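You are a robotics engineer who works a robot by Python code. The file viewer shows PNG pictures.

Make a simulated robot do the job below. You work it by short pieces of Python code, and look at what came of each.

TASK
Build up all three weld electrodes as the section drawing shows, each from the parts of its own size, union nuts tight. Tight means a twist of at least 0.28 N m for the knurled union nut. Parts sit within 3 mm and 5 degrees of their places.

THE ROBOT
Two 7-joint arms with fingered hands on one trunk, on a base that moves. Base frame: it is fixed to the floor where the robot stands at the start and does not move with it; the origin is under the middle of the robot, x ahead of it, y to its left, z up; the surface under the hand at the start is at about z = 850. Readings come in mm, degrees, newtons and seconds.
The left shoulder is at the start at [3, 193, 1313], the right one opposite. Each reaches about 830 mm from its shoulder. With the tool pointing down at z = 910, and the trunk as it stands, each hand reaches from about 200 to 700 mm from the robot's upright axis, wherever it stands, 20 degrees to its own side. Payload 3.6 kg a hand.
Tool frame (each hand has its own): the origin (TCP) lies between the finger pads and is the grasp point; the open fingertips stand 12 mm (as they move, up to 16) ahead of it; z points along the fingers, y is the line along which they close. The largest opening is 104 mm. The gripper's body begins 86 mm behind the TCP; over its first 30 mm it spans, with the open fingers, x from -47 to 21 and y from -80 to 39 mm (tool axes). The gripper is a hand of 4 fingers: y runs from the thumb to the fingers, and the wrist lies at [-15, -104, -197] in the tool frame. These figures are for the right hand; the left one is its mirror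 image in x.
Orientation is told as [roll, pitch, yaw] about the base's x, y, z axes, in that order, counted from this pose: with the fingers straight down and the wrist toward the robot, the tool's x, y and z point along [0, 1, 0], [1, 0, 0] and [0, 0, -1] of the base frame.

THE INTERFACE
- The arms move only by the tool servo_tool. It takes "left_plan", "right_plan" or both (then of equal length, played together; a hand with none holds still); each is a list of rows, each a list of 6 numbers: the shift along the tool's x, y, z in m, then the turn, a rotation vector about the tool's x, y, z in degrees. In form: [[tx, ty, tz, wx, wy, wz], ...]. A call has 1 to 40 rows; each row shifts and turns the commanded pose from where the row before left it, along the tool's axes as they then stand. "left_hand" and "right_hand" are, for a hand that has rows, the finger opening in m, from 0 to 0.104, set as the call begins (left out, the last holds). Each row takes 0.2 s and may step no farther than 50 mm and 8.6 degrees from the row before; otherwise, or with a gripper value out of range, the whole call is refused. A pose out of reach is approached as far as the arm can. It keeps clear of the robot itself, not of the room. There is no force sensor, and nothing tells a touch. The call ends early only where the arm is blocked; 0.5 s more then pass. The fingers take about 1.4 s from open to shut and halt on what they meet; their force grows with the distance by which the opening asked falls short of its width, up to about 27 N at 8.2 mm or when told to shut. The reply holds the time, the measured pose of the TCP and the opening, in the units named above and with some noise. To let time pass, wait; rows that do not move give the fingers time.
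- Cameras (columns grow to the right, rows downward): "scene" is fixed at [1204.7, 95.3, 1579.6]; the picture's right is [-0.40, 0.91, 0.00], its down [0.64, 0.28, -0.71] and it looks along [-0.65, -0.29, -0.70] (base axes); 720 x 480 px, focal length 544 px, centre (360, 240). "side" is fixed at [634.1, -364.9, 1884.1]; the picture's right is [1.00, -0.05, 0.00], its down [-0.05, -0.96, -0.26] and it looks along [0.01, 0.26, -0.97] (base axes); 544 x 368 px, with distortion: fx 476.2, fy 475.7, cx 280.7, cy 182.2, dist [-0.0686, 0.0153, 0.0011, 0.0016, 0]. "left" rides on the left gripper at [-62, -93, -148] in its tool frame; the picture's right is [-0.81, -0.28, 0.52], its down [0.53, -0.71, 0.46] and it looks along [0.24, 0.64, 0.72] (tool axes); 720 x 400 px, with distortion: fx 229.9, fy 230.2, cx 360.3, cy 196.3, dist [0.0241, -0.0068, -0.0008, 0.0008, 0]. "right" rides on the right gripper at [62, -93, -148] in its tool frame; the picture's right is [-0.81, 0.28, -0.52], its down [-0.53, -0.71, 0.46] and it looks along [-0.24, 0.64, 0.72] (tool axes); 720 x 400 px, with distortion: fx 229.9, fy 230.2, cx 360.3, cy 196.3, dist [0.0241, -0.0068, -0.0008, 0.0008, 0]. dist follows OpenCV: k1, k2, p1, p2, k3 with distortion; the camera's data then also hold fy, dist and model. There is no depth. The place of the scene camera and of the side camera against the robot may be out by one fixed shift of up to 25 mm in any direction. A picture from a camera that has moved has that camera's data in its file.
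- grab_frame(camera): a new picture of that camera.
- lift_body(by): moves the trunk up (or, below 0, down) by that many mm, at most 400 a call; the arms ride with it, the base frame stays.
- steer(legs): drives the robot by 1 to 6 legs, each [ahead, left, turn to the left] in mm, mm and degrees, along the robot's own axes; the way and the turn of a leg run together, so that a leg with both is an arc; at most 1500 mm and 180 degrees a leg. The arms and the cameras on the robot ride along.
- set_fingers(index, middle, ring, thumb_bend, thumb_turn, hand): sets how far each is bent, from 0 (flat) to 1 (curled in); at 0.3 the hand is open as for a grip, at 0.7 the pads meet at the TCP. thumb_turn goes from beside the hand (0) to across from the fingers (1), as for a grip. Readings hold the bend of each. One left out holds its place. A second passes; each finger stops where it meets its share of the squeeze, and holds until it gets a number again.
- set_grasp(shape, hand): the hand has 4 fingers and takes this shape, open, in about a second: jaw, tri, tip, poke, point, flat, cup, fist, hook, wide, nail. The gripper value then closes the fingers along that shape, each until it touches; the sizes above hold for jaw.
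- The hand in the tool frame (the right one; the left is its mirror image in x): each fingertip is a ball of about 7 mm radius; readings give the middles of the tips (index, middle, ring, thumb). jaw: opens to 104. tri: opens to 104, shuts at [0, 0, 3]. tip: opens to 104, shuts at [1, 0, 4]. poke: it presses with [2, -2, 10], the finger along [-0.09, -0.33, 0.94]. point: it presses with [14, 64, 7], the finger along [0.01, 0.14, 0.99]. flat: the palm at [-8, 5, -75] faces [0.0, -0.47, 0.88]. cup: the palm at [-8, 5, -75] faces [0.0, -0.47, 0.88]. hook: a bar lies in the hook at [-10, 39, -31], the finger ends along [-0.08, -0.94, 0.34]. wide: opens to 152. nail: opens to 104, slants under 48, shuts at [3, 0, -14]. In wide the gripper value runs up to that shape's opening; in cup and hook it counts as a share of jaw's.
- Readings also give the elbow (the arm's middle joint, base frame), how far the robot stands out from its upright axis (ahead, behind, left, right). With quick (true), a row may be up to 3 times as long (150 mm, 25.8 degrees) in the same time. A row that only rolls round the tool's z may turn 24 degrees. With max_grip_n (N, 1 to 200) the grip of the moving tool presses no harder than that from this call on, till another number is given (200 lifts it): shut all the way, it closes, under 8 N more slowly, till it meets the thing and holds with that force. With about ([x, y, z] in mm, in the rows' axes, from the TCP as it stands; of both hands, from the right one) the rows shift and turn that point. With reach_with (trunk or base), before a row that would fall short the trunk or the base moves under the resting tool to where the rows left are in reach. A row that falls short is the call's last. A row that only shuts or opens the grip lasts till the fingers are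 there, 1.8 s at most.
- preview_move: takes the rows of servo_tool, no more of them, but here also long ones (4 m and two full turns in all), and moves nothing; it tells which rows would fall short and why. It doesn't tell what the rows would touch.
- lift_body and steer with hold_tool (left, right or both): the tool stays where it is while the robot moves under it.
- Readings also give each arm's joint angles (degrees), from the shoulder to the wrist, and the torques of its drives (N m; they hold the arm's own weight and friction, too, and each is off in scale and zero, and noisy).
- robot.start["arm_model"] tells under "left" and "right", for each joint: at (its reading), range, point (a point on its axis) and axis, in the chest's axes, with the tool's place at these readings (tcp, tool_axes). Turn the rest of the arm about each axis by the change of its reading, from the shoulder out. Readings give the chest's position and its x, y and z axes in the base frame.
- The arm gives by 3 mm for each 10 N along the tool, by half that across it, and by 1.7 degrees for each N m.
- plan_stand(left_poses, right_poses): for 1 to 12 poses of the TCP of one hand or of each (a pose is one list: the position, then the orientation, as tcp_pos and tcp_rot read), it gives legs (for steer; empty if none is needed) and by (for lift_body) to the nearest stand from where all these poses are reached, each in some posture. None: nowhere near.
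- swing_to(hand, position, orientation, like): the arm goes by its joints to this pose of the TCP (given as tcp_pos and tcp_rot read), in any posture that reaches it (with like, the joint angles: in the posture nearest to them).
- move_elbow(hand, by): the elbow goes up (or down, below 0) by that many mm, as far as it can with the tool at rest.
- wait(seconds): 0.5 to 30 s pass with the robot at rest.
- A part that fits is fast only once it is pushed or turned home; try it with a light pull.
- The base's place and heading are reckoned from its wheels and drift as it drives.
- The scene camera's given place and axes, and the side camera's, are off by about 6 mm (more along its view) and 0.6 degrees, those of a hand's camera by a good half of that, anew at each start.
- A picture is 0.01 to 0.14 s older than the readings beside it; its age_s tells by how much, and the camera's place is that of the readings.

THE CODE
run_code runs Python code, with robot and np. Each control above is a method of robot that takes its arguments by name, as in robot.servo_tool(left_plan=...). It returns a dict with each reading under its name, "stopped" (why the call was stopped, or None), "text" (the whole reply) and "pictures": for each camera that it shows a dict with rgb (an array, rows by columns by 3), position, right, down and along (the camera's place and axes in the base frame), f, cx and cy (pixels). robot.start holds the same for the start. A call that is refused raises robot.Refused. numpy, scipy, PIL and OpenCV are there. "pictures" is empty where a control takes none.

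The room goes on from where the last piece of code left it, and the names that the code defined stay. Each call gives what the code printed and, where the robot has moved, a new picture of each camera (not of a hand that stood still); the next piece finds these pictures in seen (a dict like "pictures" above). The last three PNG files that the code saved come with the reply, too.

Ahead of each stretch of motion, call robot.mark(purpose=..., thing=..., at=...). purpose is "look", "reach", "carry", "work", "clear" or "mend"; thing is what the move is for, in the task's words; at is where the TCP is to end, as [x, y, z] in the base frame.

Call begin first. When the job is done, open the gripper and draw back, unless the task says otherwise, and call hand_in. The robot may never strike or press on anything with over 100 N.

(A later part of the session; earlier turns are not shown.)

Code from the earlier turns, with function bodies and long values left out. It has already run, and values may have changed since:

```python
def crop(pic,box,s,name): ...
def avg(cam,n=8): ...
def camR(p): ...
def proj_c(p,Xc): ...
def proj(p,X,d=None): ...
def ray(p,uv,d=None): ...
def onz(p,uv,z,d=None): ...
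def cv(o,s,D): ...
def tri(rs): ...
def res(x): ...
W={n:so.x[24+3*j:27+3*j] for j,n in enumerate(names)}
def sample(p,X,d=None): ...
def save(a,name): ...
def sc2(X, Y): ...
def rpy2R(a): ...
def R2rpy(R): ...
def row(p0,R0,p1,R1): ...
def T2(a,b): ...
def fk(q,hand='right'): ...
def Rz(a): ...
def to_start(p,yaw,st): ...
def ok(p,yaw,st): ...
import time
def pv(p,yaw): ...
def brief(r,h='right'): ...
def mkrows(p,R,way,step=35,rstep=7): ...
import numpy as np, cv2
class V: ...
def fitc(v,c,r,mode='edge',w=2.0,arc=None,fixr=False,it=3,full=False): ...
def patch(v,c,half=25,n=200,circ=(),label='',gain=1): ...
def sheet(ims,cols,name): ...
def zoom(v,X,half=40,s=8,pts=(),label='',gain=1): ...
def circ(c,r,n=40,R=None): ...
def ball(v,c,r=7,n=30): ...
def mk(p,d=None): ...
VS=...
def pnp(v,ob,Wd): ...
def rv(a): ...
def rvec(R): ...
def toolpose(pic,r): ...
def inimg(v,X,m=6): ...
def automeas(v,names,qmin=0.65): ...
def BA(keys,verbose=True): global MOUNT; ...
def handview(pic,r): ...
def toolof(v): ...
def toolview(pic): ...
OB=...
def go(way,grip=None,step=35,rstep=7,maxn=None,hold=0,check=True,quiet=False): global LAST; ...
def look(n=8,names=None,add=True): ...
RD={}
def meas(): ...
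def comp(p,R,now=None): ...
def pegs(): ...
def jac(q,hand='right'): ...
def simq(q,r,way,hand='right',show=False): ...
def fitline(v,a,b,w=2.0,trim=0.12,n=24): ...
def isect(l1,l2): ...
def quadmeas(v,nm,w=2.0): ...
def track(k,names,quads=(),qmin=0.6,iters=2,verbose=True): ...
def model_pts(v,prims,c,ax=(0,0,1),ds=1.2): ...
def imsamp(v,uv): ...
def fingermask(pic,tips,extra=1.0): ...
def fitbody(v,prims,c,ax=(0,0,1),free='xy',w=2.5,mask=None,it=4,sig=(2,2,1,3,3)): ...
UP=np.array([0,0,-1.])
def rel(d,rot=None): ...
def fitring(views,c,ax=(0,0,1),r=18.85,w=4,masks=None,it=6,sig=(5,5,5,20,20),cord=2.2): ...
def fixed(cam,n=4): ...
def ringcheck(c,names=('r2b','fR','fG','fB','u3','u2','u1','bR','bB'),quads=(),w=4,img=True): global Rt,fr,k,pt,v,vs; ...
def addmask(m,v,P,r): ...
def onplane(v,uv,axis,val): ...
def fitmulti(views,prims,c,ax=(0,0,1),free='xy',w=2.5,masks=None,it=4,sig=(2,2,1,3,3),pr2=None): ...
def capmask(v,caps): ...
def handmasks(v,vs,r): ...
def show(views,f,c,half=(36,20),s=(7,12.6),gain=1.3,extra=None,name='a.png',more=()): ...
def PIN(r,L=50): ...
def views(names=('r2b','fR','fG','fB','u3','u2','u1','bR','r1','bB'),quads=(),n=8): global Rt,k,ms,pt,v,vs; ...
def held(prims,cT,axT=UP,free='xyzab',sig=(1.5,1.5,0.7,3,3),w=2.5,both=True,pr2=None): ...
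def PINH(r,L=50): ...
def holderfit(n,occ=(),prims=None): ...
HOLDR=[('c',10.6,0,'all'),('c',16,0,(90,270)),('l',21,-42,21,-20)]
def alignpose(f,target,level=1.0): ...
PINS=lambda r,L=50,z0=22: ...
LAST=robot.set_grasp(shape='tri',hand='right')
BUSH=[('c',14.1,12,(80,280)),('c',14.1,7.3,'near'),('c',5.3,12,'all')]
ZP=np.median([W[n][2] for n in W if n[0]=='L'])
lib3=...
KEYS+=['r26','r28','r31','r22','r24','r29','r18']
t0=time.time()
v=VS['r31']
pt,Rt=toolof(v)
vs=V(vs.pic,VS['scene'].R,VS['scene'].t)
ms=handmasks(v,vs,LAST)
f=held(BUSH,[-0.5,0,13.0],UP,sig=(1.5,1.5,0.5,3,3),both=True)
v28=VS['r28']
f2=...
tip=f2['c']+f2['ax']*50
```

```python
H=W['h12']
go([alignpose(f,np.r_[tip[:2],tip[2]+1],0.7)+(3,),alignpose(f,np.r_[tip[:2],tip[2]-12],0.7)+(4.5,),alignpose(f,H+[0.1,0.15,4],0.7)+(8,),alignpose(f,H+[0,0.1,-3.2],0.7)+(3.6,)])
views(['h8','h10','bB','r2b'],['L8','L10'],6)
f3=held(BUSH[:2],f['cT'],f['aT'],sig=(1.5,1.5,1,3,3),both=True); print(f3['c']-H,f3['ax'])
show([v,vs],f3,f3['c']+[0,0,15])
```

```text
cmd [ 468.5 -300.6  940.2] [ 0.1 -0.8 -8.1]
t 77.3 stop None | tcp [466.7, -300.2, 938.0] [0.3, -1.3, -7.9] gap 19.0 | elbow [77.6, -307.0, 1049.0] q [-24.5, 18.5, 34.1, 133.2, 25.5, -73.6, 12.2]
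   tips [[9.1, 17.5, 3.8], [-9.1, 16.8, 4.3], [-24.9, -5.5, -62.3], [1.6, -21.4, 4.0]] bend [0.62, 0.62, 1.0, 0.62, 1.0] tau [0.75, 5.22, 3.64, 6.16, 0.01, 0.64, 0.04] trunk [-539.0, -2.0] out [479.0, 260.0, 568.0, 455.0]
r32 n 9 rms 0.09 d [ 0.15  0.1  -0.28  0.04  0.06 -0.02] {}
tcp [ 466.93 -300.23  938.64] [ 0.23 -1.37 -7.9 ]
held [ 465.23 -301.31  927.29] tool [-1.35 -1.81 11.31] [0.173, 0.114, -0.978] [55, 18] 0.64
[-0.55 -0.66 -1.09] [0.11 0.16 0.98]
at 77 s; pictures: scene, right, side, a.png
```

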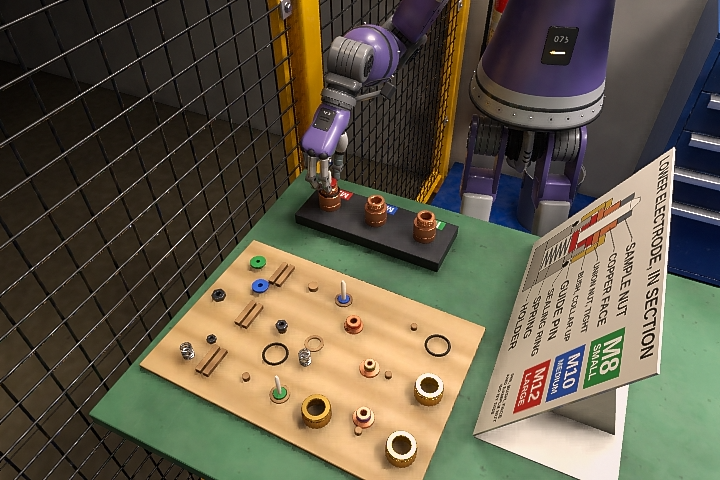

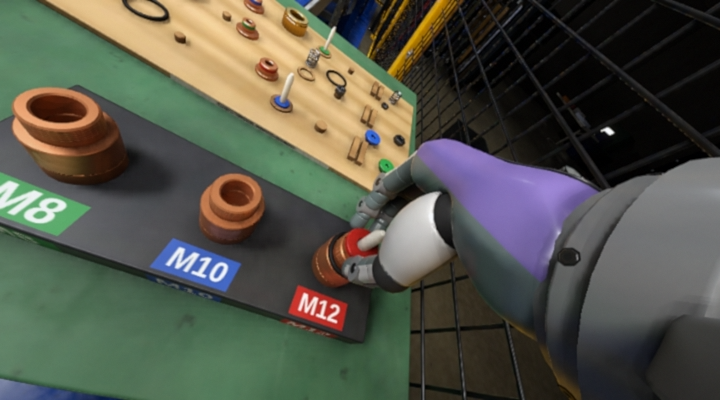

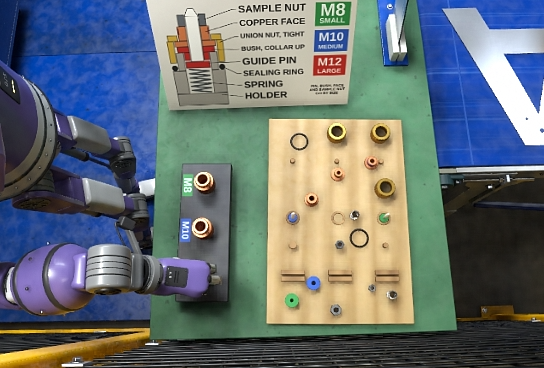

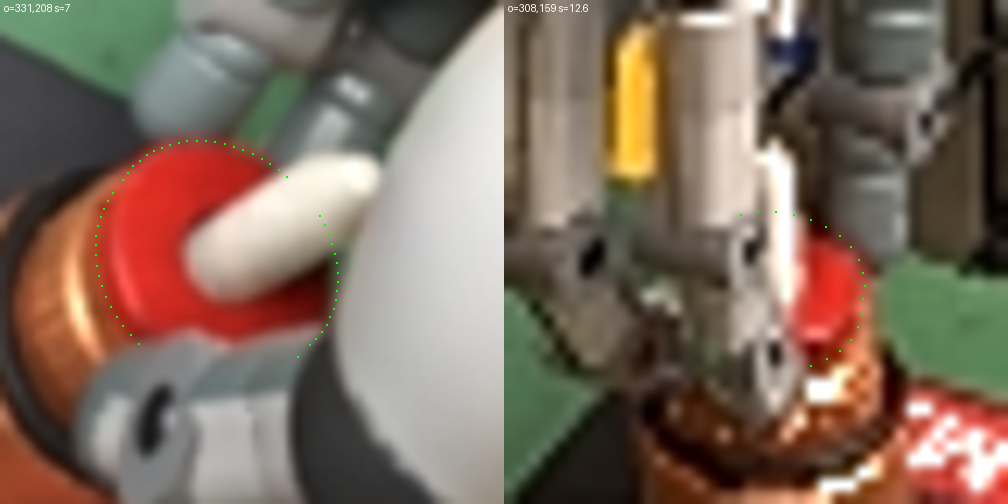

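```python
robot.mark(purpose='clear',thing='bush M12',at=[468,-301,982])
go([],grip=36,hold=1,check=False,quiet=True)
go([rel([0,0,20])+(20,),([469,-301,984],[0,0,-8],26)],quiet=True)
views(['h8','h10','bB','r2b'],['L8','L10'],6)
fp=fitmulti([v,vs],PINS(4.5,50,24),W['h12']-[0,0,13.3],free='xyzab',masks=ms,sig=(1,1,3,3,3)); print('pin',fp['c']-W['h12'],fp['ax'],fp['n'],fp['inl'])
cb=W['h12']-[0,0,7]
sheet([zoom(x,W['h12']+[0,0,5],h_,s_,[(model_pts(x,BUSH[:2],cb)[0],(0,255,0))],gain=1.3) for x,h_,s_ in [(v,32,8),(vs,20,12.8)]],2,'a.png')
```

```text
r33 n 12 rms 0.05 d [ 0.17  0.04 -0.03  0.    0.03  0.05] {}
tcp [ 467.53 -299.94  983.22] [ 0.06 -0.38 -7.88]
pin [ -0.39  -0.01 -13.04] [0.01 0.   1.  ] [35, 12] 0.5319148936170213
at 80 s; pictures: scene, right, side, a.png
```

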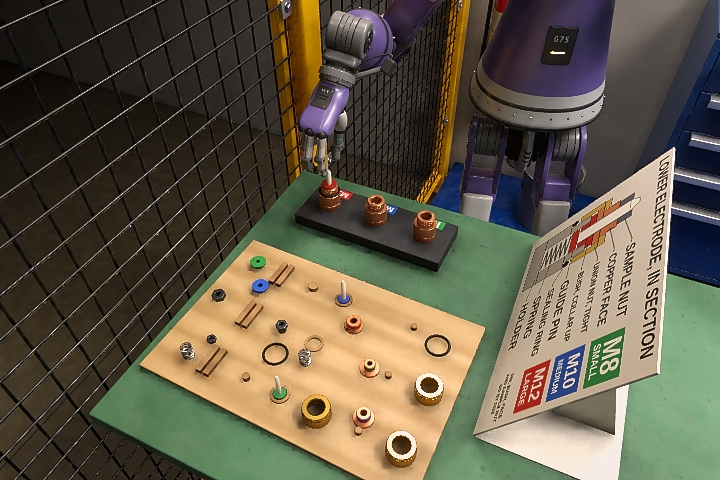

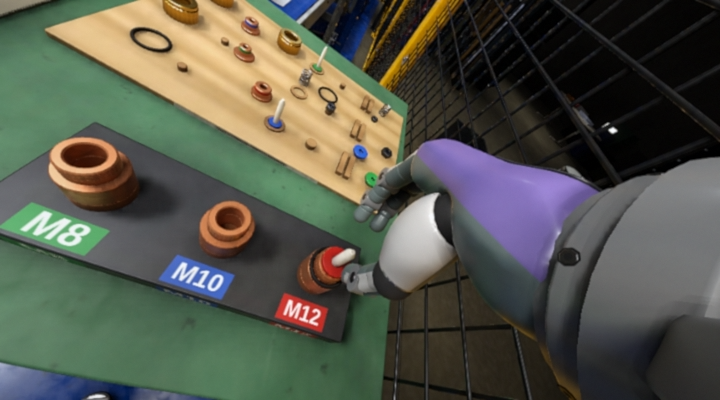

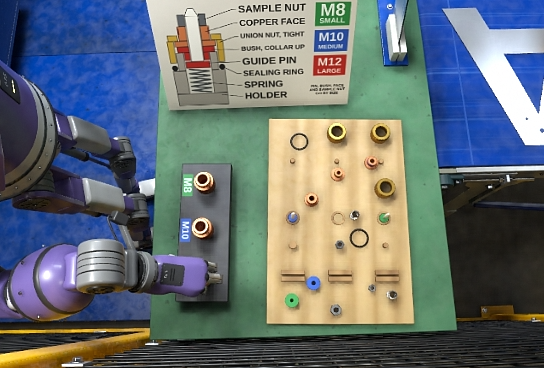

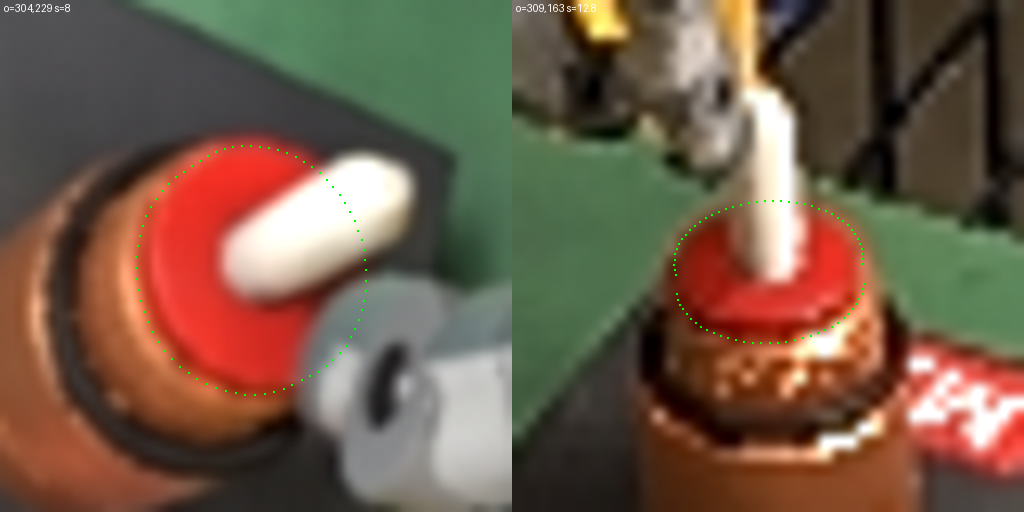

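```python
robot.mark(purpose='reach',thing='copper face M12',at=[706,-142,875])
go([([520,-262,984],[0,0,-8]),([630,-185,955],[0,0,-8],45),([692,-149,922],[0,0,-8]),([705,-142.5,895],[0,0,-8],14)],grip=37)
views()
def FACE(rb,rh): return [('c',rb,17,(70,290)),('c',rh,17,'all'),('c',15.4,0.3,'near'),('l',15.4,1,15.4,4)]
f=fitmulti([v,vs],FACE(11.7,5.4),W['fR']-[0,0,17],free='xy',masks=ms); print(f['c'],W['fR'],f['n'],f['inl'],Rt.T@(f['c']-pt))
show([v,vs],f,f['c']+[0,0,10])
```

```text
cmd [ 705.  -142.5  895. ] [ 0.  0. -8.]
t 82.4 stop None | tcp [703.1, -140.7, 896.6] [0.1, -0.3, -7.8] gap 37.1 | elbow [322.8, -220.5, 1044.4] q [26.4, 18.0, -4.0, 85.9, 3.0, -71.3, 26.2]
   tips [[9.5, 25.2, 3.9], [-8.6, 25.7, 4.1], [-25.3, -7.2, -56.1], [-0.4, -25.8, 2.9]] bend [0.55, 0.56, 0.95, 0.55, 1.0] tau [11.59, 2.79, 2.78, 7.2, -0.31, 0.64, 0.04] trunk [-539.0, -2.0] out [576.0, 260.0, 568.0, 365.0]
r34 n 6 rms 0.27 d [ 0.07 -1.12 -0.18 -0.16 -0.01  0.08] {'r1': [0.1, -0.7]}
tcp [ 703.68 -140.78  897.38] [ 0.06 -0.2  -7.99]
[ 706.94 -141.79  858.85] [ 706.29 -141.83  875.85] [97, 35] 0.7954545454545454 [-0.58  3.23 38.54]
at 82 s; pictures: scene, right, side, a.png
```

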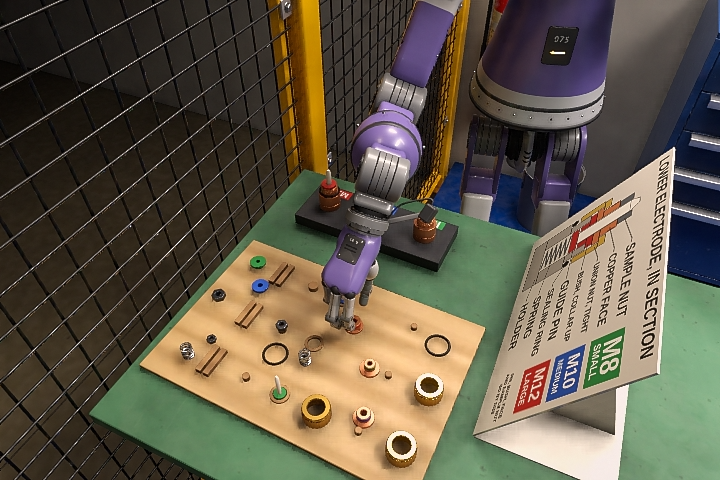

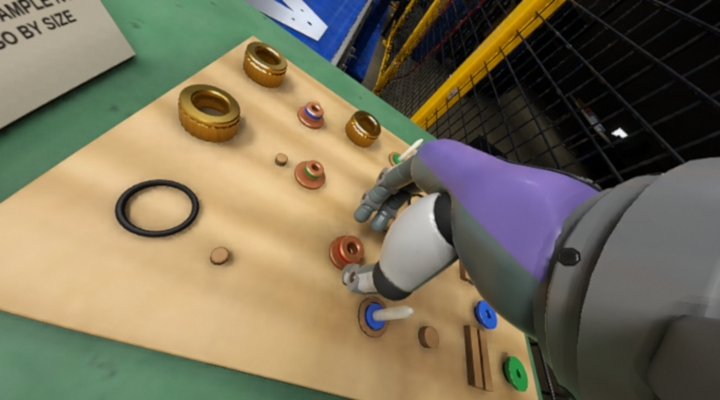

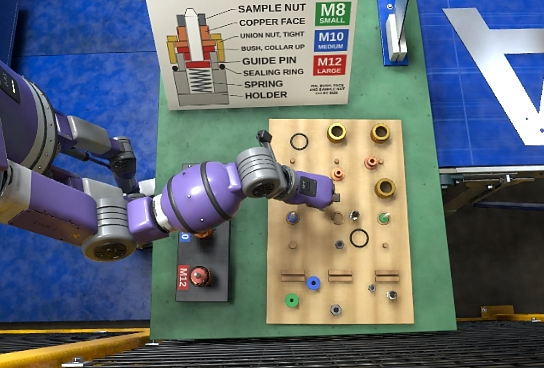

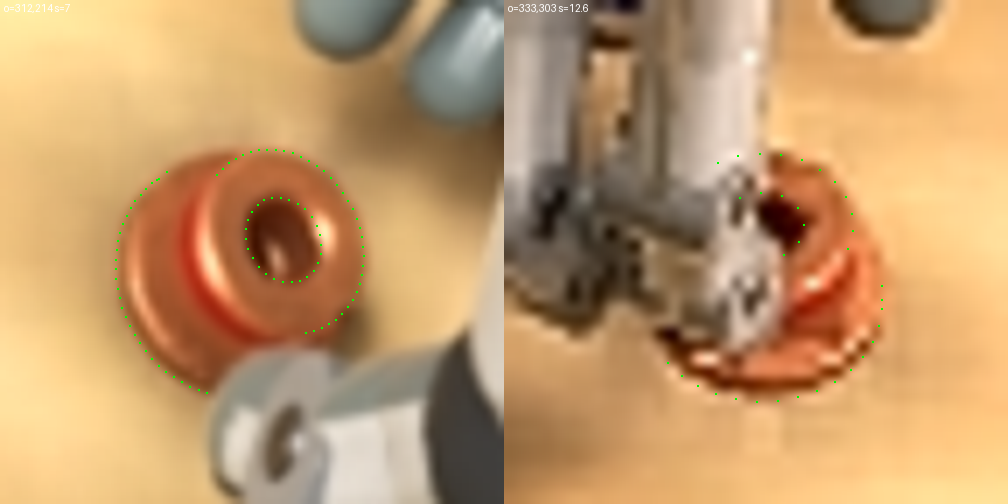

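```python
Rg=rpy2R([0,0,-8]); tgt=f['c']+[0,0,12.3]-Rg@np.array([0,0.5,3.7]); print(tgt)
go([comp(tgt,Rg,(pt,Rt))],step=11,quiet=True)
go([],grip=0,maxn=5,hold=1,check=False)
assert 10<LAST['right_finger_gap']<24
views(n=4); cT=Rt.T@(f['c']-pt); print('cT at grip',cT)
tip=fp['c']+fp['ax']*50; tip=W['h12']+[0.2,0.2,36.8]
robot.mark(purpose='carry',thing='copper face M12',at=[465,-301,950])
p=tip+[0,0,5]-rpy2R([0,0,-8])@np.array([0,0.3,cT[2]])+[1.6,-0.6,1.5]; Rg=rpy2R([0,0.35,-8.2])
go([rel([0,0,8])+(8,),rel([-6,-2,45])+(20,),([640,-185,972],Rg,45),([500,-280,996],Rg,42),(p,Rg,17)])
views(['h8','h10','bB','r2b'],['L8','L10'])
f=held(FACE(11.7,5.4),[0,0.3,cT[2]],UP,sig=(1.5,1.5,0.2,3,3),both=True); print('to go',tip-f['c'],f['ax'])
show([v,vs],f,f['c']+[0,0,3])
```

```text
[ 706.45 -141.72  874.85]
cmd [ 707.8 -143.4  872.5] [-0.1  0.2 -8. ]
t 85.1 stop None | tcp [705.2, -141.9, 874.5] [0.1, -0.3, -7.8] gap 19.1 | elbow [320.9, -219.6, 1043.5] q [26.3, 17.4, -4.3, 81.8, 2.3, -67.0, 26.4]
   tips [[8.2, 15.4, 3.7], [-9.1, 15.5, 3.6], [-24.7, -7.2, -60.2], [0.1, -18.0, 2.1]] bend [0.64, 0.64, 0.98, 0.62, 1.0] tau [11.59, 2.98, 2.57, 6.01, -0.22, 0.49, -0.04] trunk [-539.0, -2.0] out [572.0, 260.0, 568.0, 366.0]
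r35 n 2 rms 0.04 d [ 0.17 -0.6  -0.39  0.08  0.01  0.01] {}
tcp [ 706.07 -141.66  875.54] [ 0.11 -0.41 -7.83]
cT at grip [-0.04  0.76 16.7 ]
cmd [ 467.3 -301.   988.4] [-0.   0.4 -8.2]
t 88.5 stop None | tcp [466.4, -301.4, 988.4] [0.0, 0.0, -8.3] gap 20.1 | elbow [101.7, -320.1, 1053.7] q [-21.1, 22.5, 38.4, 138.9, 29.8, -85.7, 14.9]
   tips [[8.2, 15.4, 3.7], [-9.2, 14.9, 2.8], [-25.4, -5.1, -64.8], [-0.5, -18.2, 2.1]] bend [0.64, 0.64, 1.0, 0.61, 1.0] tau [1.28, 5.85, 3.85, 5.24, -0.2, 0.62, 0.01] trunk [-539.0, -2.0] out [479.0, 260.0, 568.0, 456.0]
r36 n 12 rms 0.06 d [-0.64  0.44  0.4   0.01  0.01 -0.02] {}
tcp [ 466.   -300.79  987.85] [-0.04 -0.06 -8.33]
held [ 465.86 -301.73  972.28] tool [-0.94 -0.02 15.57] [0.033, 0.002, -0.999] [85, 34] 0.68
to go [ 0.12  1.28 -7.1 ] [0.01 0.03 1.  ]
at 88 s; pictures: scene, right, side, a.png
```

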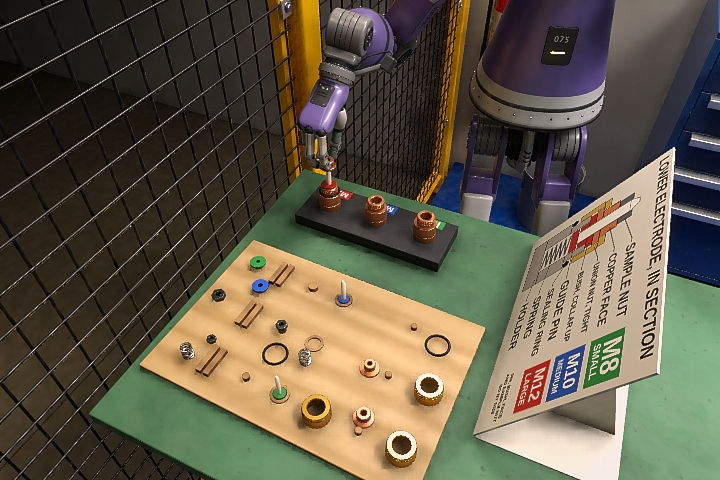

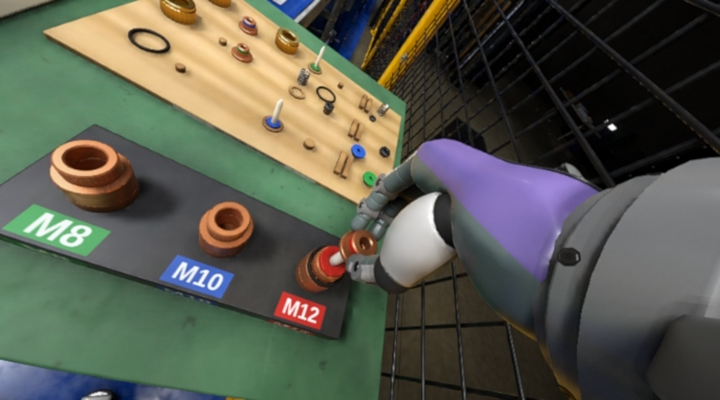

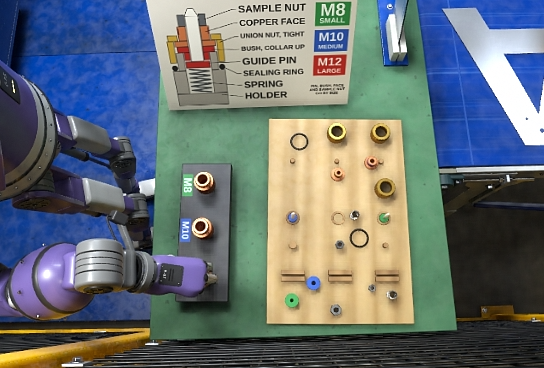

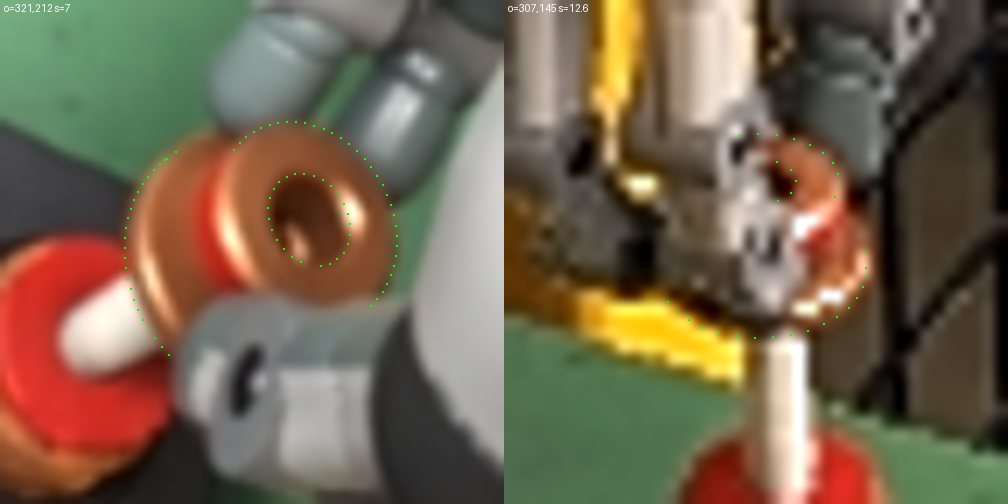

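```python
f['cT']=np.array([-0.9,0.25,16.1]); H=W['h12']
go([alignpose(f,tip+[0,0,1],0.5)+(6,),alignpose(f,tip+[0,0,-13],0.5)+(4.7,),alignpose(f,H+[0.1,0.1,6.3],0.5)+(6,)])
views(['h8','h10','bB','r2b'],['L8','L10'],6)
f3=held(FACE(11.7,5.4)[:1]+FACE(11.7,5.4)[2:],f['cT'],f['aT'],sig=(1,1,1,2,2),both=True); print(f3['c']-H,f3['ax'])
show([v,vs],f3,f3['c']+[0,0,10])
```

```text
cmd [ 467.  -300.1  951.3] [ 1.   0.3 -8.2]
t 90.2 stop None | tcp [464.9, -299.1, 951.8] [1.1, 0.1, -8.4] gap 19.4 | elbow [86.2, -309.0, 1048.0] q [-22.8, 18.9, 35.8, 134.5, 27.5, -78.3, 12.4]
   tips [[8.6, 14.9, 3.6], [-9.2, 14.9, 2.8], [-25.4, -5.1, -64.8], [0.2, -18.0, 2.7]] bend [0.64, 0.64, 1.0, 0.62, 1.0] tau [0.51, 4.75, 3.55, 5.93, -0.15, 0.76, -0.04] trunk [-539.0, -2.0] out [479.0, 260.0, 568.0, 456.0]
r37 n 10 rms 0.07 d [-0.41  0.25  0.62  0.03  0.   -0.06] {}
tcp [ 465.44 -299.02  950.75] [ 1.05  0.06 -8.35]
held [ 465.47 -299.31  934.65] tool [-0.58  0.08 16.08] [0.036, 0.003, -0.999] [58, 29] 0.59
[-0.31  1.35  6.28] [0.01 0.02 1.  ]
at 90 s; pictures: scene, right, side, a.png
```

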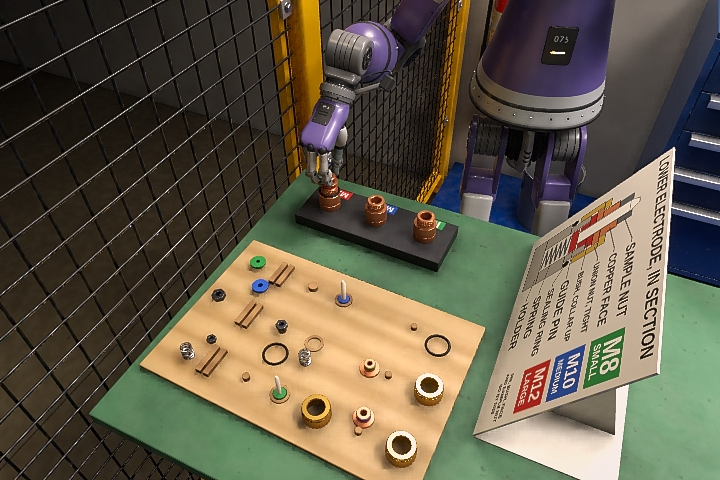

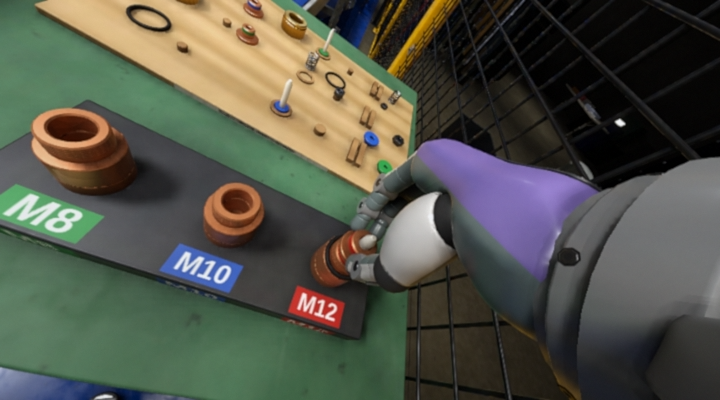

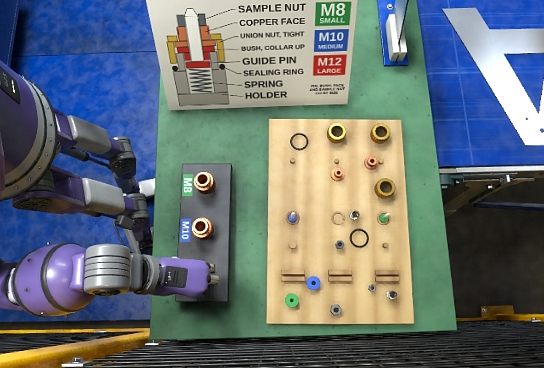

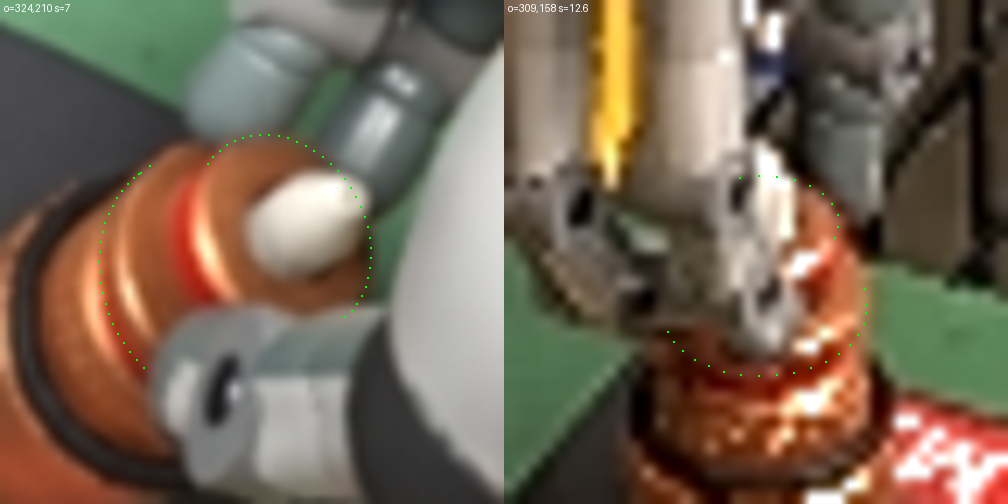

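```python
go([rel([0.3,-1.2,-0.7])],quiet=True)
robot.mark(purpose='clear',thing='copper face M12',at=[467,-301,984])
go([],grip=33,hold=1,check=False,quiet=True)
go([rel([0,0,14])+(14,),([469,-300,985],[0,0,-8],22)],quiet=True)
views(['h8','h10','bB','r2b'],['L8','L10'],6)
FACET=lambda rb: [('c',rb,17,(70,290)),('c',15.4,4.8,(-110,110))]
f3=fitmulti([v,vs],FACET(11.7),H+[0,0,5],free='xyz',masks=ms,sig=(1,1,1,1,1),w=1.8); print(f3['c']-H,f3['n'],f3['inl'])
fp=fitmulti([v,vs],PINS(4.5,50,38),W['h12']-[0,0,13.3],free='xyz',masks=ms,sig=(1,1,3,3,3)); print('pin',fp['c']-W['h12'],fp['ax'],fp['n'],fp['inl'])
show([v,vs],f3,H+[0,0,10],half=(32,20),s=(8,12.8))
```

```text
r38 n 12 rms 0.07 d [-0.12 -0.66  0.18 -0.03  0.18  0.02] {}
tcp [ 467.85 -298.49  983.82] [ 0.17 -0.59 -7.89]
[0.14 0.74 4.96] [65, 33] 0.6428571428571429
pin [  0.38   0.57 -13.26] [0. 0. 1.] [13, 6] 0.8947368421052632
at 93 s; pictures: scene, right, side, a.png
```

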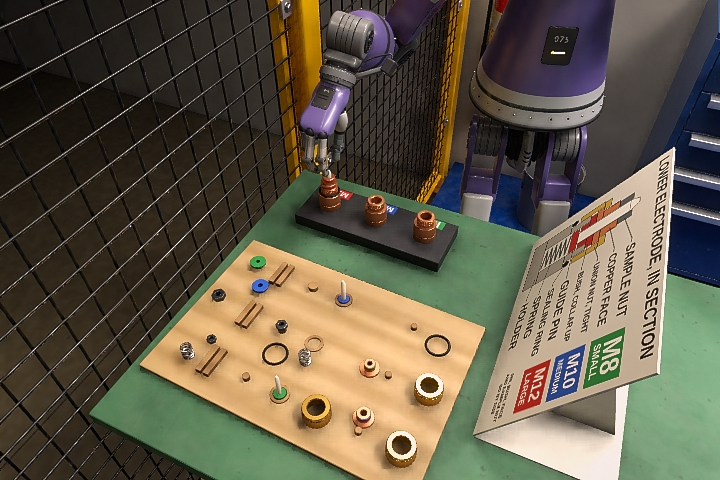

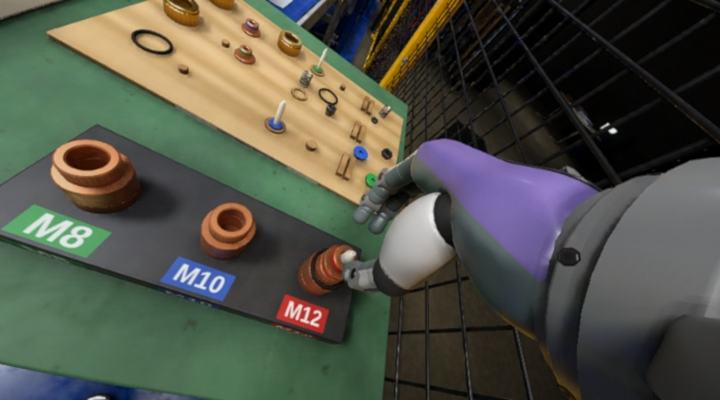

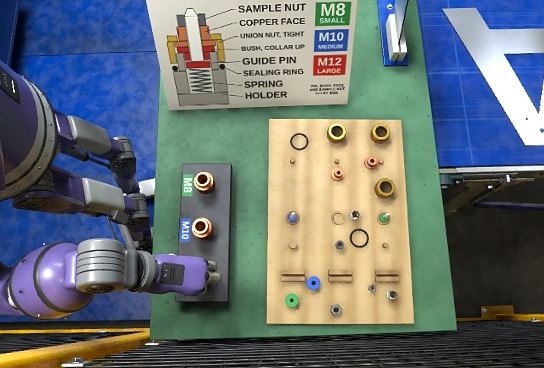

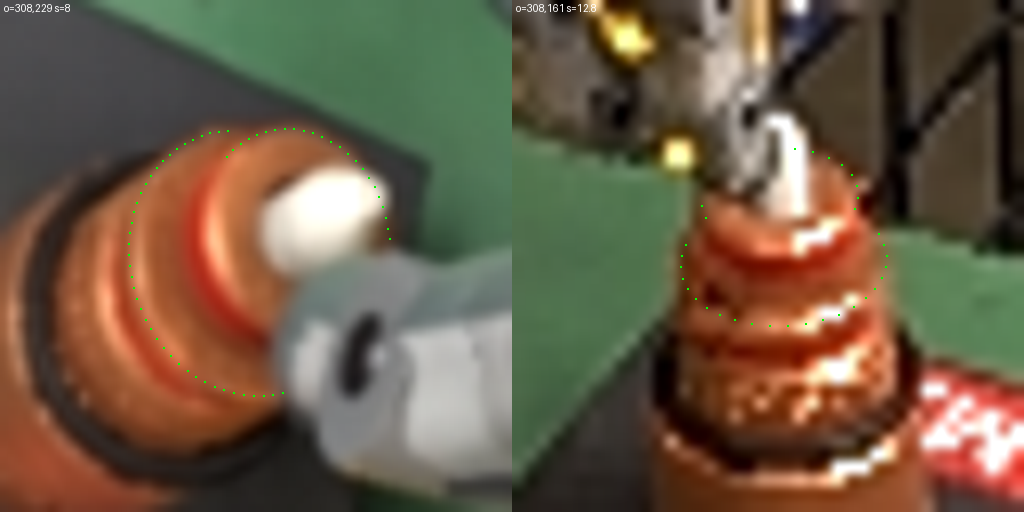

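```python
robot.mark(purpose='reach',thing='union nut',at=[774,9,877])
go([([515,-262,986],[0,0,-6]),([640,-130,970],[0,0,2],48),([750,-14,932],[0,0,8],42),([773,8,902],[0,0,8],15)],grip=58)
views(['u2','u3','fB','fG','u1','r1'])
NUT=[('c',20.6,25,(100,260)),('c',13.1,25,'all'),('c',21.7,0.5,'near'),('l',21.7,2,21.7,19)]
f=fitmulti([v,vs],NUT,np.r_[W['u1'][:2],858.9],free='xy',masks=ms); print(f['c'],W['u1'],f['n'],f['inl'],Rt.T@(f['c']-pt))
show([v,vs],f,f['c']+[0,0,14],half=(42,24),s=(6,10.5))
```

```text
cmd [773.   8. 902.] [0. 0. 8.]
t 96.1 stop None | tcp [770.8, 10.3, 903.7] [0.3, -0.3, 8.2] gap 57.5 | elbow [405.2, -143.0, 1108.7] q [49.4, 9.6, -21.9, 55.0, 8.6, -58.9, 22.2]
   tips [[9.4, 36.2, 3.5], [-9.2, 35.7, 4.6], [-24.7, -6.7, -56.7], [-0.5, -37.0, 2.1]] bend [0.48, 0.48, 0.95, 0.48, 1.0] tau [16.31, 0.44, 2.55, 6.8, -0.25, 0.59, 0.0] trunk [-539.0, -2.0] out [691.0, 260.0, 568.0, 300.0]
r39 n 1 rms 0.01 d [ 0.02 -0.14  0.07  0.02  0.   -0.01] {}
tcp [771.17  10.52 904.18] [ 0.27 -0.39  8.2 ]
[773.44   8.87 858.9 ] [773.98   9.44 883.15] [173, 60] 0.33047210300429186 [-2.18  1.7  45.29]
at 96 s; pictures: scene, right, side, a.png
```

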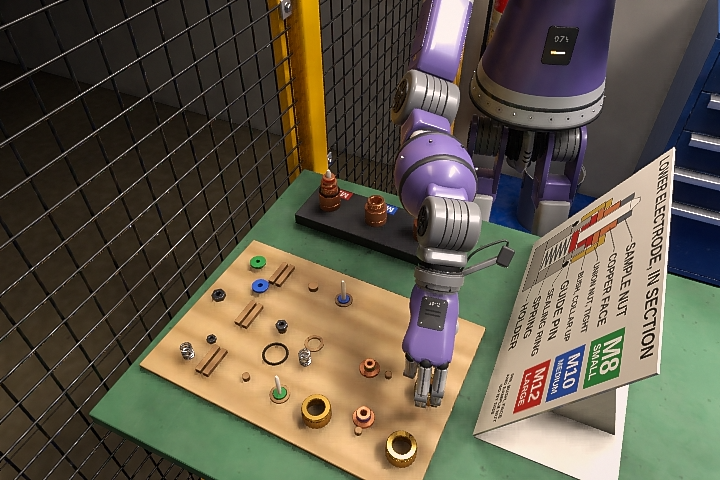

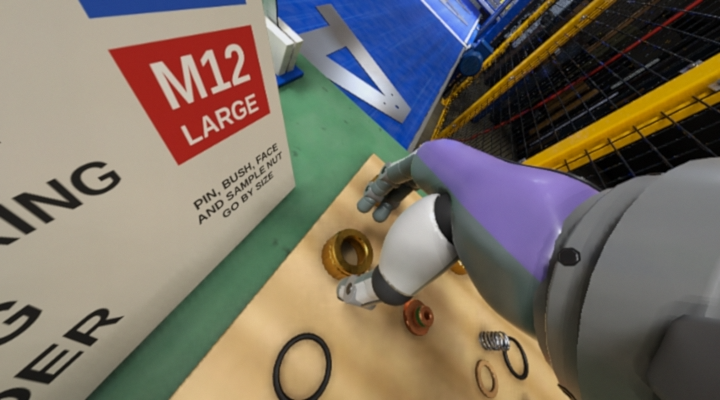

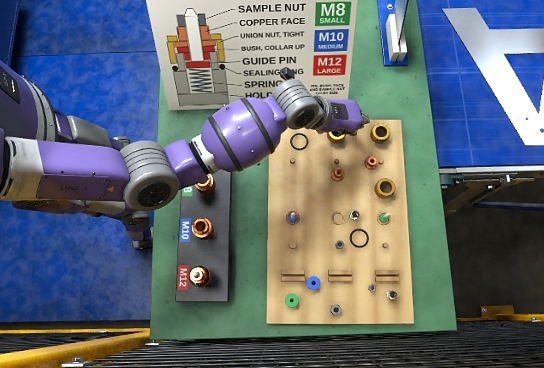

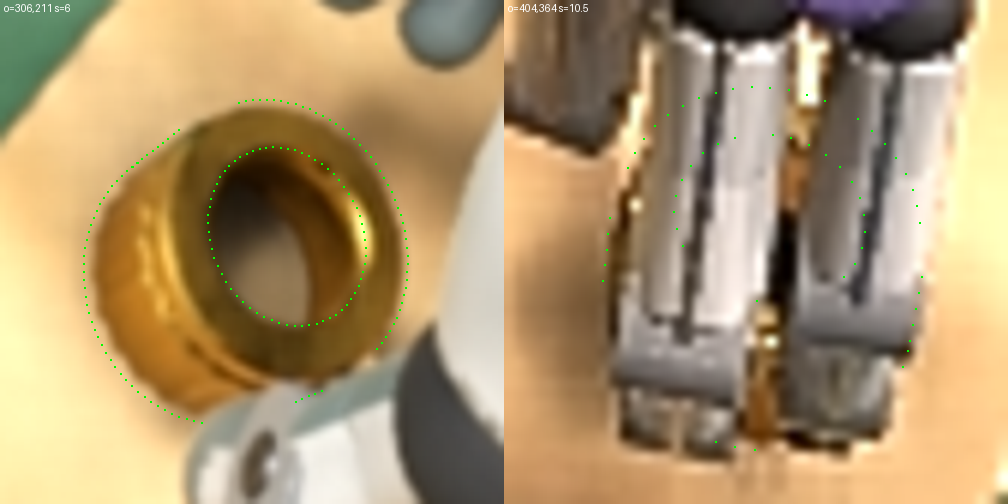

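```python
c=np.r_[W['u1'][:2],859.0]
for kk in ['r39','r24','r7','r34']:
    x=VS[kk]; out=[]
    for r0,z,arc in [(20,24.2,(100,260)),(13.1,24.2,(0,360)),(21.2,0.5,(-70,70))]:
        d=x.t-c; a0=np.degrees(np.arctan2(d[1],d[0])); best=[]
        for rr in np.arange(r0-1.5,r0+1.51,0.25):
            P,T=model_pts(x,[('c',rr,z,arc)],c); uv=x.proj(P); t=x.proj(P+T*0.1)-uv; t/=np.linalg.norm(t,axis=1)[:,None]; n=np.stack([-t[:,1],t[:,0]],-1)
            best.append((np.median(np.linalg.norm(imsamp(x,uv+n*0.5)-imsamp(x,uv-n*0.5),axis=1)),rr))
        out.append(round(max(best)[1],2))
    print(kk,out)
NUT=[('c',20.2,24.2,(100,260)),('c',13.1,24.2,'all'),('c',20.8,0.7,'near'),('l',21.2,2,21.2,18)]
f=fitmulti([v],NUT,c,free='xy',masks=ms); print(f['c'],W['u1'],f['n'],f['inl'],Rt.T@(f['c']-pt))
sheet([zoom(v,c+[0,0,14],35,7,[(f['P'][0],(0,255,0))],gain=1.3),zoom(VS['r24'],c+[0,0,14],60,4,[(model_pts(VS['r24'],NUT,f['c'])[0],(0,255,0))],gain=1.3)],2,'a.png')
```

```text
r39 [np.float64(19.5), np.float64(12.85), np.float64(20.2)]
r24 [np.float64(20.0), np.float64(13.6), np.float64(20.95)]
r7 [np.float64(20.25), np.float64(13.6), np.float64(21.2)]
r34 [np.float64(20.0), np.float64(12.85), np.float64(19.95)]
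[773.59   8.73 859.  ] [773.98   9.44 883.15] [172] 0.7558139534883721 [-2.33  1.83 45.19]
at 96 s; pictures: a.png
```

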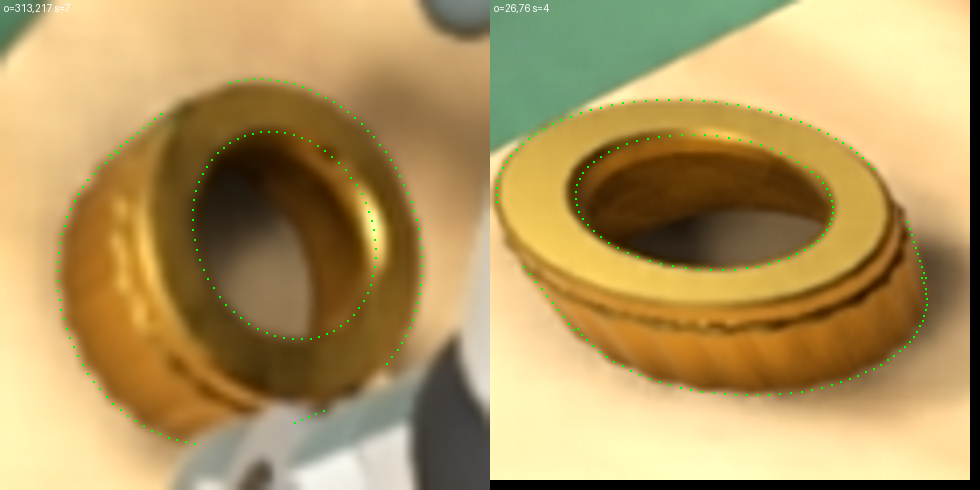

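```python
Rg=rpy2R([0,0,8]); tgt=f['c']+[0,0,12.3]-Rg@np.array([0,0.5,3.5]); print(tgt)
go([comp(tgt,Rg,(pt,Rt))],step=11,quiet=True)
go([],grip=0,maxn=12,hold=1,check=False)
assert 30<LAST['right_finger_gap']<46
views(['r1','fG'],n=4); cT=Rt.T@(f['c']-pt); print('cT at grip',cT)
robot.mark(purpose='carry',thing='union nut',at=[466,-301,940])
p=H+[0,0,42]-rpy2R([0,0,12])@np.array([0,0.3,cT[2]])+[1.2,-0.6,0.5]; Rg=rpy2R([0,0.35,12])
way=[rel([0,0,8])+(8,),rel([-10,-6,50])+(22,),([650,-110,975],Rg,45),([500,-268,994],Rg,42),(p,Rg,17)]
o=simq(LAST['right_joint angles'],LAST,[w[:2] for w in way]+[(p-[0,0,45],Rg),(p-[0,0,50],[0,0,-40]),(p-[0,0,50],[0,0,-90])],show=True)
assert min(x[1][1] for x in o)>-365
go(way)
views(['h8','h10','bB','r2b'],['L8','L10'])
f=held(NUT,[0,0.3,cT[2]],UP,sig=(1.5,1.5,0.2,3,3),both=False); print('to go',H-f['c'],f['ax'])
sheet([zoom(x,f['c']+[0,0,0],h_,s_,[(model_pts(x,NUT,f['c'],f['ax'])[0],(0,255,0)),(model_pts(x,HOLDR[2:],H)[0],(0,255,255))],gain=1.3) for i,(x,h_,s_) in enumerate([(v,48,5.5),(vs,26,10)])],2,'a.png')
```

```text
[773.1    8.66 874.8 ]
cmd [774.9   6.1 872.6] [-0.3  0.4  7.8]
t 98.8 stop None | tcp [773.1, 7.6, 876.2] [-0.2, -0.4, 8.2] gap 33.9 | elbow [405.7, -137.5, 1107.4] q [49.9, 8.4, -22.3, 47.7, 7.7, -52.6, 22.1]
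   tips [[9.2, 24.2, 4.1], [-8.1, 23.9, 4.2], [-25.0, -6.7, -61.6], [-0.1, -26.5, 3.1]] bend [0.56, 0.57, 0.99, 0.56, 1.0] tau [17.1, -0.3, 2.24, 6.34, -0.1, 0.59, -0.05] trunk [-539.0, -2.0] out [685.0, 260.0, 568.0, 292.0]
r40 n 1 rms 0.02 d [-0.71 -0.24  0.34  0.05 -0.09  0.02] {}
tcp [773.23   8.45 875.4 ] [-0.16 -0.41  8.25]
cT at grip [ 0.27  0.28 16.4 ]
[775.   6. 881.] q [ 51.   8. -22.  47.   8. -54.  22.] elbow [ 410. -134. 1115.] wrist [ 675.  -22. 1079.]
[765.   0. 923.] q [ 49.  11. -21.  61.   9. -64.  22.] elbow [ 404. -152. 1106.] wrist [ 665.  -28. 1121.]
[ 650 -110  975] q [ 24.  30. -10. 106.  23. -82.  19.] elbow [ 319. -280. 1065.] wrist [ 552. -146. 1173.]
[ 500 -268  994] q [-21.  38.  32. 132.  45. -77.   9.] elbow [ 141. -383. 1094.] wrist [ 402. -304. 1192.]
[ 467. -301.  987.] q [-30.  34.  42. 133.  50. -74.   1.] elbow [  95. -379. 1101.] wrist [ 369. -337. 1185.]
[ 467. -301.  942.] q [-30.  30.  36. 128.  46. -67.  -3.] elbow [  85. -365. 1091.] wrist [ 369. -337. 1140.]
[ 467. -301.  937.] q [-14.  10.  26. 135.  -4. -90.  37.] elbow [ 111. -251. 1020.] wrist [ 377. -246. 1135.]
[ 467. -301.  937.] q [   5.   -0.   22.  124.  -40. -112.   64.] elbow [ 196. -167. 1003.] wrist [ 452. -197. 1135.]
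Traceback (most recent call last):
  File "code65", line 11, in <module>
    assert min(x[1][1] for x in o)>-365
           ^^^^^^^^^^^^^^^^^^^^^^^^^^^^
AssertionError
at 99 s; pictures: scene, right, side
```

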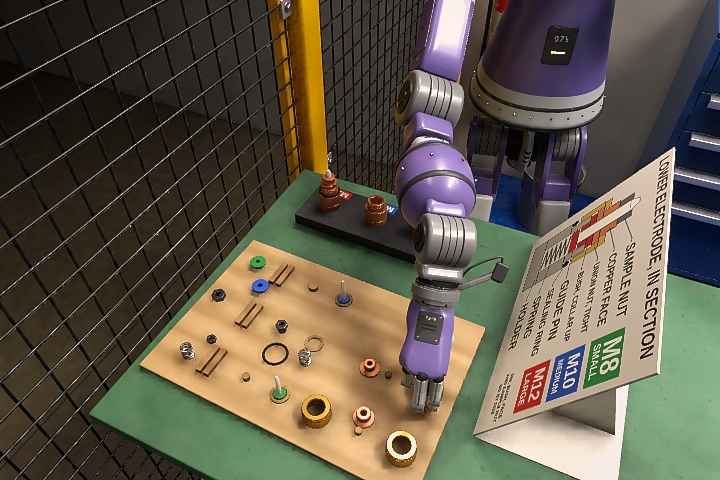

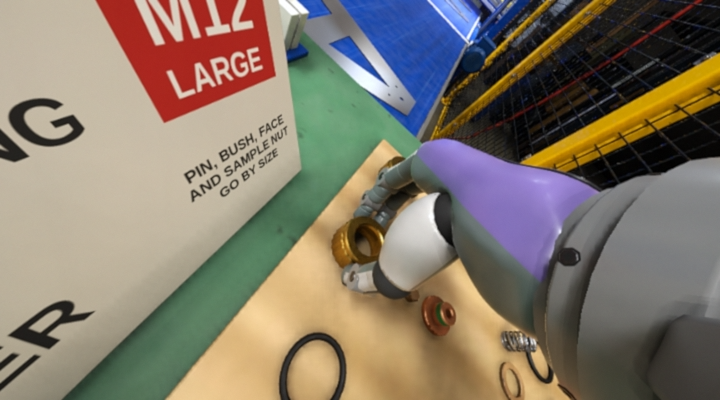

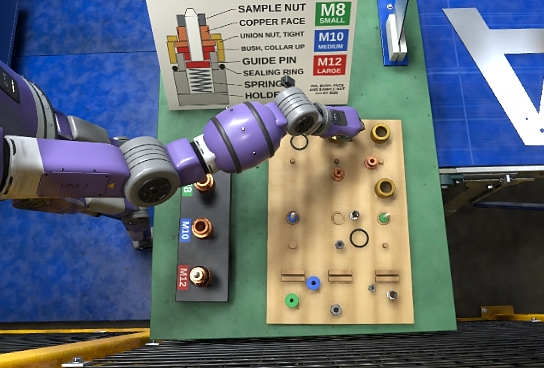

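```python
p=H+[0,0,42]-rpy2R([0,0,-5])@np.array([0,0.3,cT[2]])+[1.2,-0.6,0.5]; Rg=rpy2R([0,0.35,-5])
way=[rel([0,0,8])+(8,),rel([-10,-6,50])+(22,),([650,-110,975],[0,0.35,0],45),([500,-268,994],Rg,42),(p,Rg,17)]
o=simq(LAST['right_joint angles'],LAST,[w[:2] for w in way]+[(p-[0,0,45],Rg),(p-[0,0,50],[0,0,-40]),(p-[0,0,50],[0,0,-90])]); print([round(x[1][1]) for x in o])
assert min(x[1][1] for x in o)>-355
go(way)
views(['h8','h10','bB','r2b'],['L8','L10'])
f=held(NUT,[0,0.3,cT[2]],UP,sig=(1.5,1.5,0.2,3,3),both=False); print('to go',H-f['c'],f['ax'])
sheet([zoom(x,f['c']+[0,0,0],h_,s_,[(model_pts(x,NUT,f['c'],f['ax'])[0],(0,255,0)),(model_pts(x,HOLDR[2:],H)[0],(0,255,255))],gain=1.3) for i,(x,h_,s_) in enumerate([(v,48,5.5),(vs,26,10)])],2,'a.png')
```

```text
[-134, -152, -260, -362, -362, -346, -270, -185]
Traceback (most recent call last):
  File "code66", line 5, in <module>
    assert min(x[1][1] for x in o)>-355
           ^^^^^^^^^^^^^^^^^^^^^^^^^^^^
AssertionError
at 99 s; pictures: none, as the robot has not moved
```

```python
for mid,y1,y2,y3 in [([650,-110,975],-20,-15,-8),([690,-200,965],-10,-10,-8),([690,-220,960],0,-8,-8),([600,-60,975],-25,-15,-8),([650,-110,975],-8,-12,-12),([690,-230,950],-25,-15,-8)]:
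    way=[rel([-10,-6,50]),(mid,[0,0,y1]),([505,-285,992],[0,0,y2]),(p,[0,0,y3])]
    o=simq(LAST['right_joint angles'],LAST,way+[(p-[0,0,45],[0,0,y3])]); print(mid,y1,[round(x[1][1]) for x in o],np.round(o[-2][0]))
```

```text
[650, -110, 975] -20 [-152, -223, -350, -356, -340] [-26.  29.  37. 138.  32. -81.  22.]
[690, -200, 965] -10 [-152, -286, -363, -361, -346] [-27.  30.  37. 138.  32. -80.  23.]
[690, -220, 960] 0 [-152, -312, -369, -364, -348] [-28.  31.  36. 138.  32. -80.  24.]
[600, -60, 975] -25 [-152, -188, -348, -354, -339] [-26.  29.  37. 138.  31. -81.  22.]
[650, -110, 975] -8 [-152, -246, -356, -353, -337] [-25.  29.  35. 139.  28. -83.  26.]
[690, -230, 950] -25 [-152, -276, -358, -364, -348] [-28.  31.  36. 138.  32. -80.  24.]
at 99 s; pictures: none, as the robot has not moved
```

```python
go([rel([0,0,8])+(8,),rel([-10,-6,50])+(22,),([650,-110,975],[0,0.35,-6],45),([560,-215,990],[0,0.35,-8],42)])
p=H+[0,0,42]-rpy2R([0,0,-8])@np.array([0,0.3,cT[2]])+[1.2,-0.6,0.5]; Rg=rpy2R([0,0.35,-8])
way=[([490,-280,992],Rg,35),(p,Rg,17)]
o=simq(LAST['right_joint angles'],LAST,[w[:2] for w in way]); print([round(x[1][1]) for x in o])
if min(x[1][1] for x in o)>-350:
    go(way)
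    views(['h8','h10','bB','r2b'],['L8','L10'])
    f=held(NUT,[0,0.3,cT[2]],UP,sig=(1.5,1.5,0.2,3,3),both=False); print('to go',H-f['c'],f['ax'])
    sheet([zoom(x,f['c']+[0,0,0],h_,s_,[(model_pts(x,NUT,f['c'],f['ax'])[0],(0,255,0)),(model_pts(x,HOLDR[2:],H)[0],(0,255,255))],gain=1.3) for i,(x,h_,s_) in enumerate([(v,48,5.5),(vs,26,10)])],2,'a.png')
```

```text
cmd [ 560. -215.  990.] [ 0.   0.4 -8. ]
t 102.1 stop None | tcp [558.3, -211.8, 988.4] [0.2, -0.3, -7.9] gap 34.5 | elbow [219.7, -334.7, 1058.1] q [0.5, 33.8, 9.3, 128.7, 18.4, -90.3, 33.2]
   tips [[8.9, 24.2, 4.4], [-9.6, 24.1, 2.7], [-24.8, -4.0, -66.1], [-0.1, -26.5, 3.1]] bend [0.57, 0.58, 1.0, 0.56, 1.0] tau [6.37, 5.8, 4.77, 5.51, -0.31, 0.74, -0.05] trunk [-539.0, -2.0] out [479.0, 260.0, 568.0, 442.0]
[-361, -360]
at 102 s; pictures: scene, right, side
```

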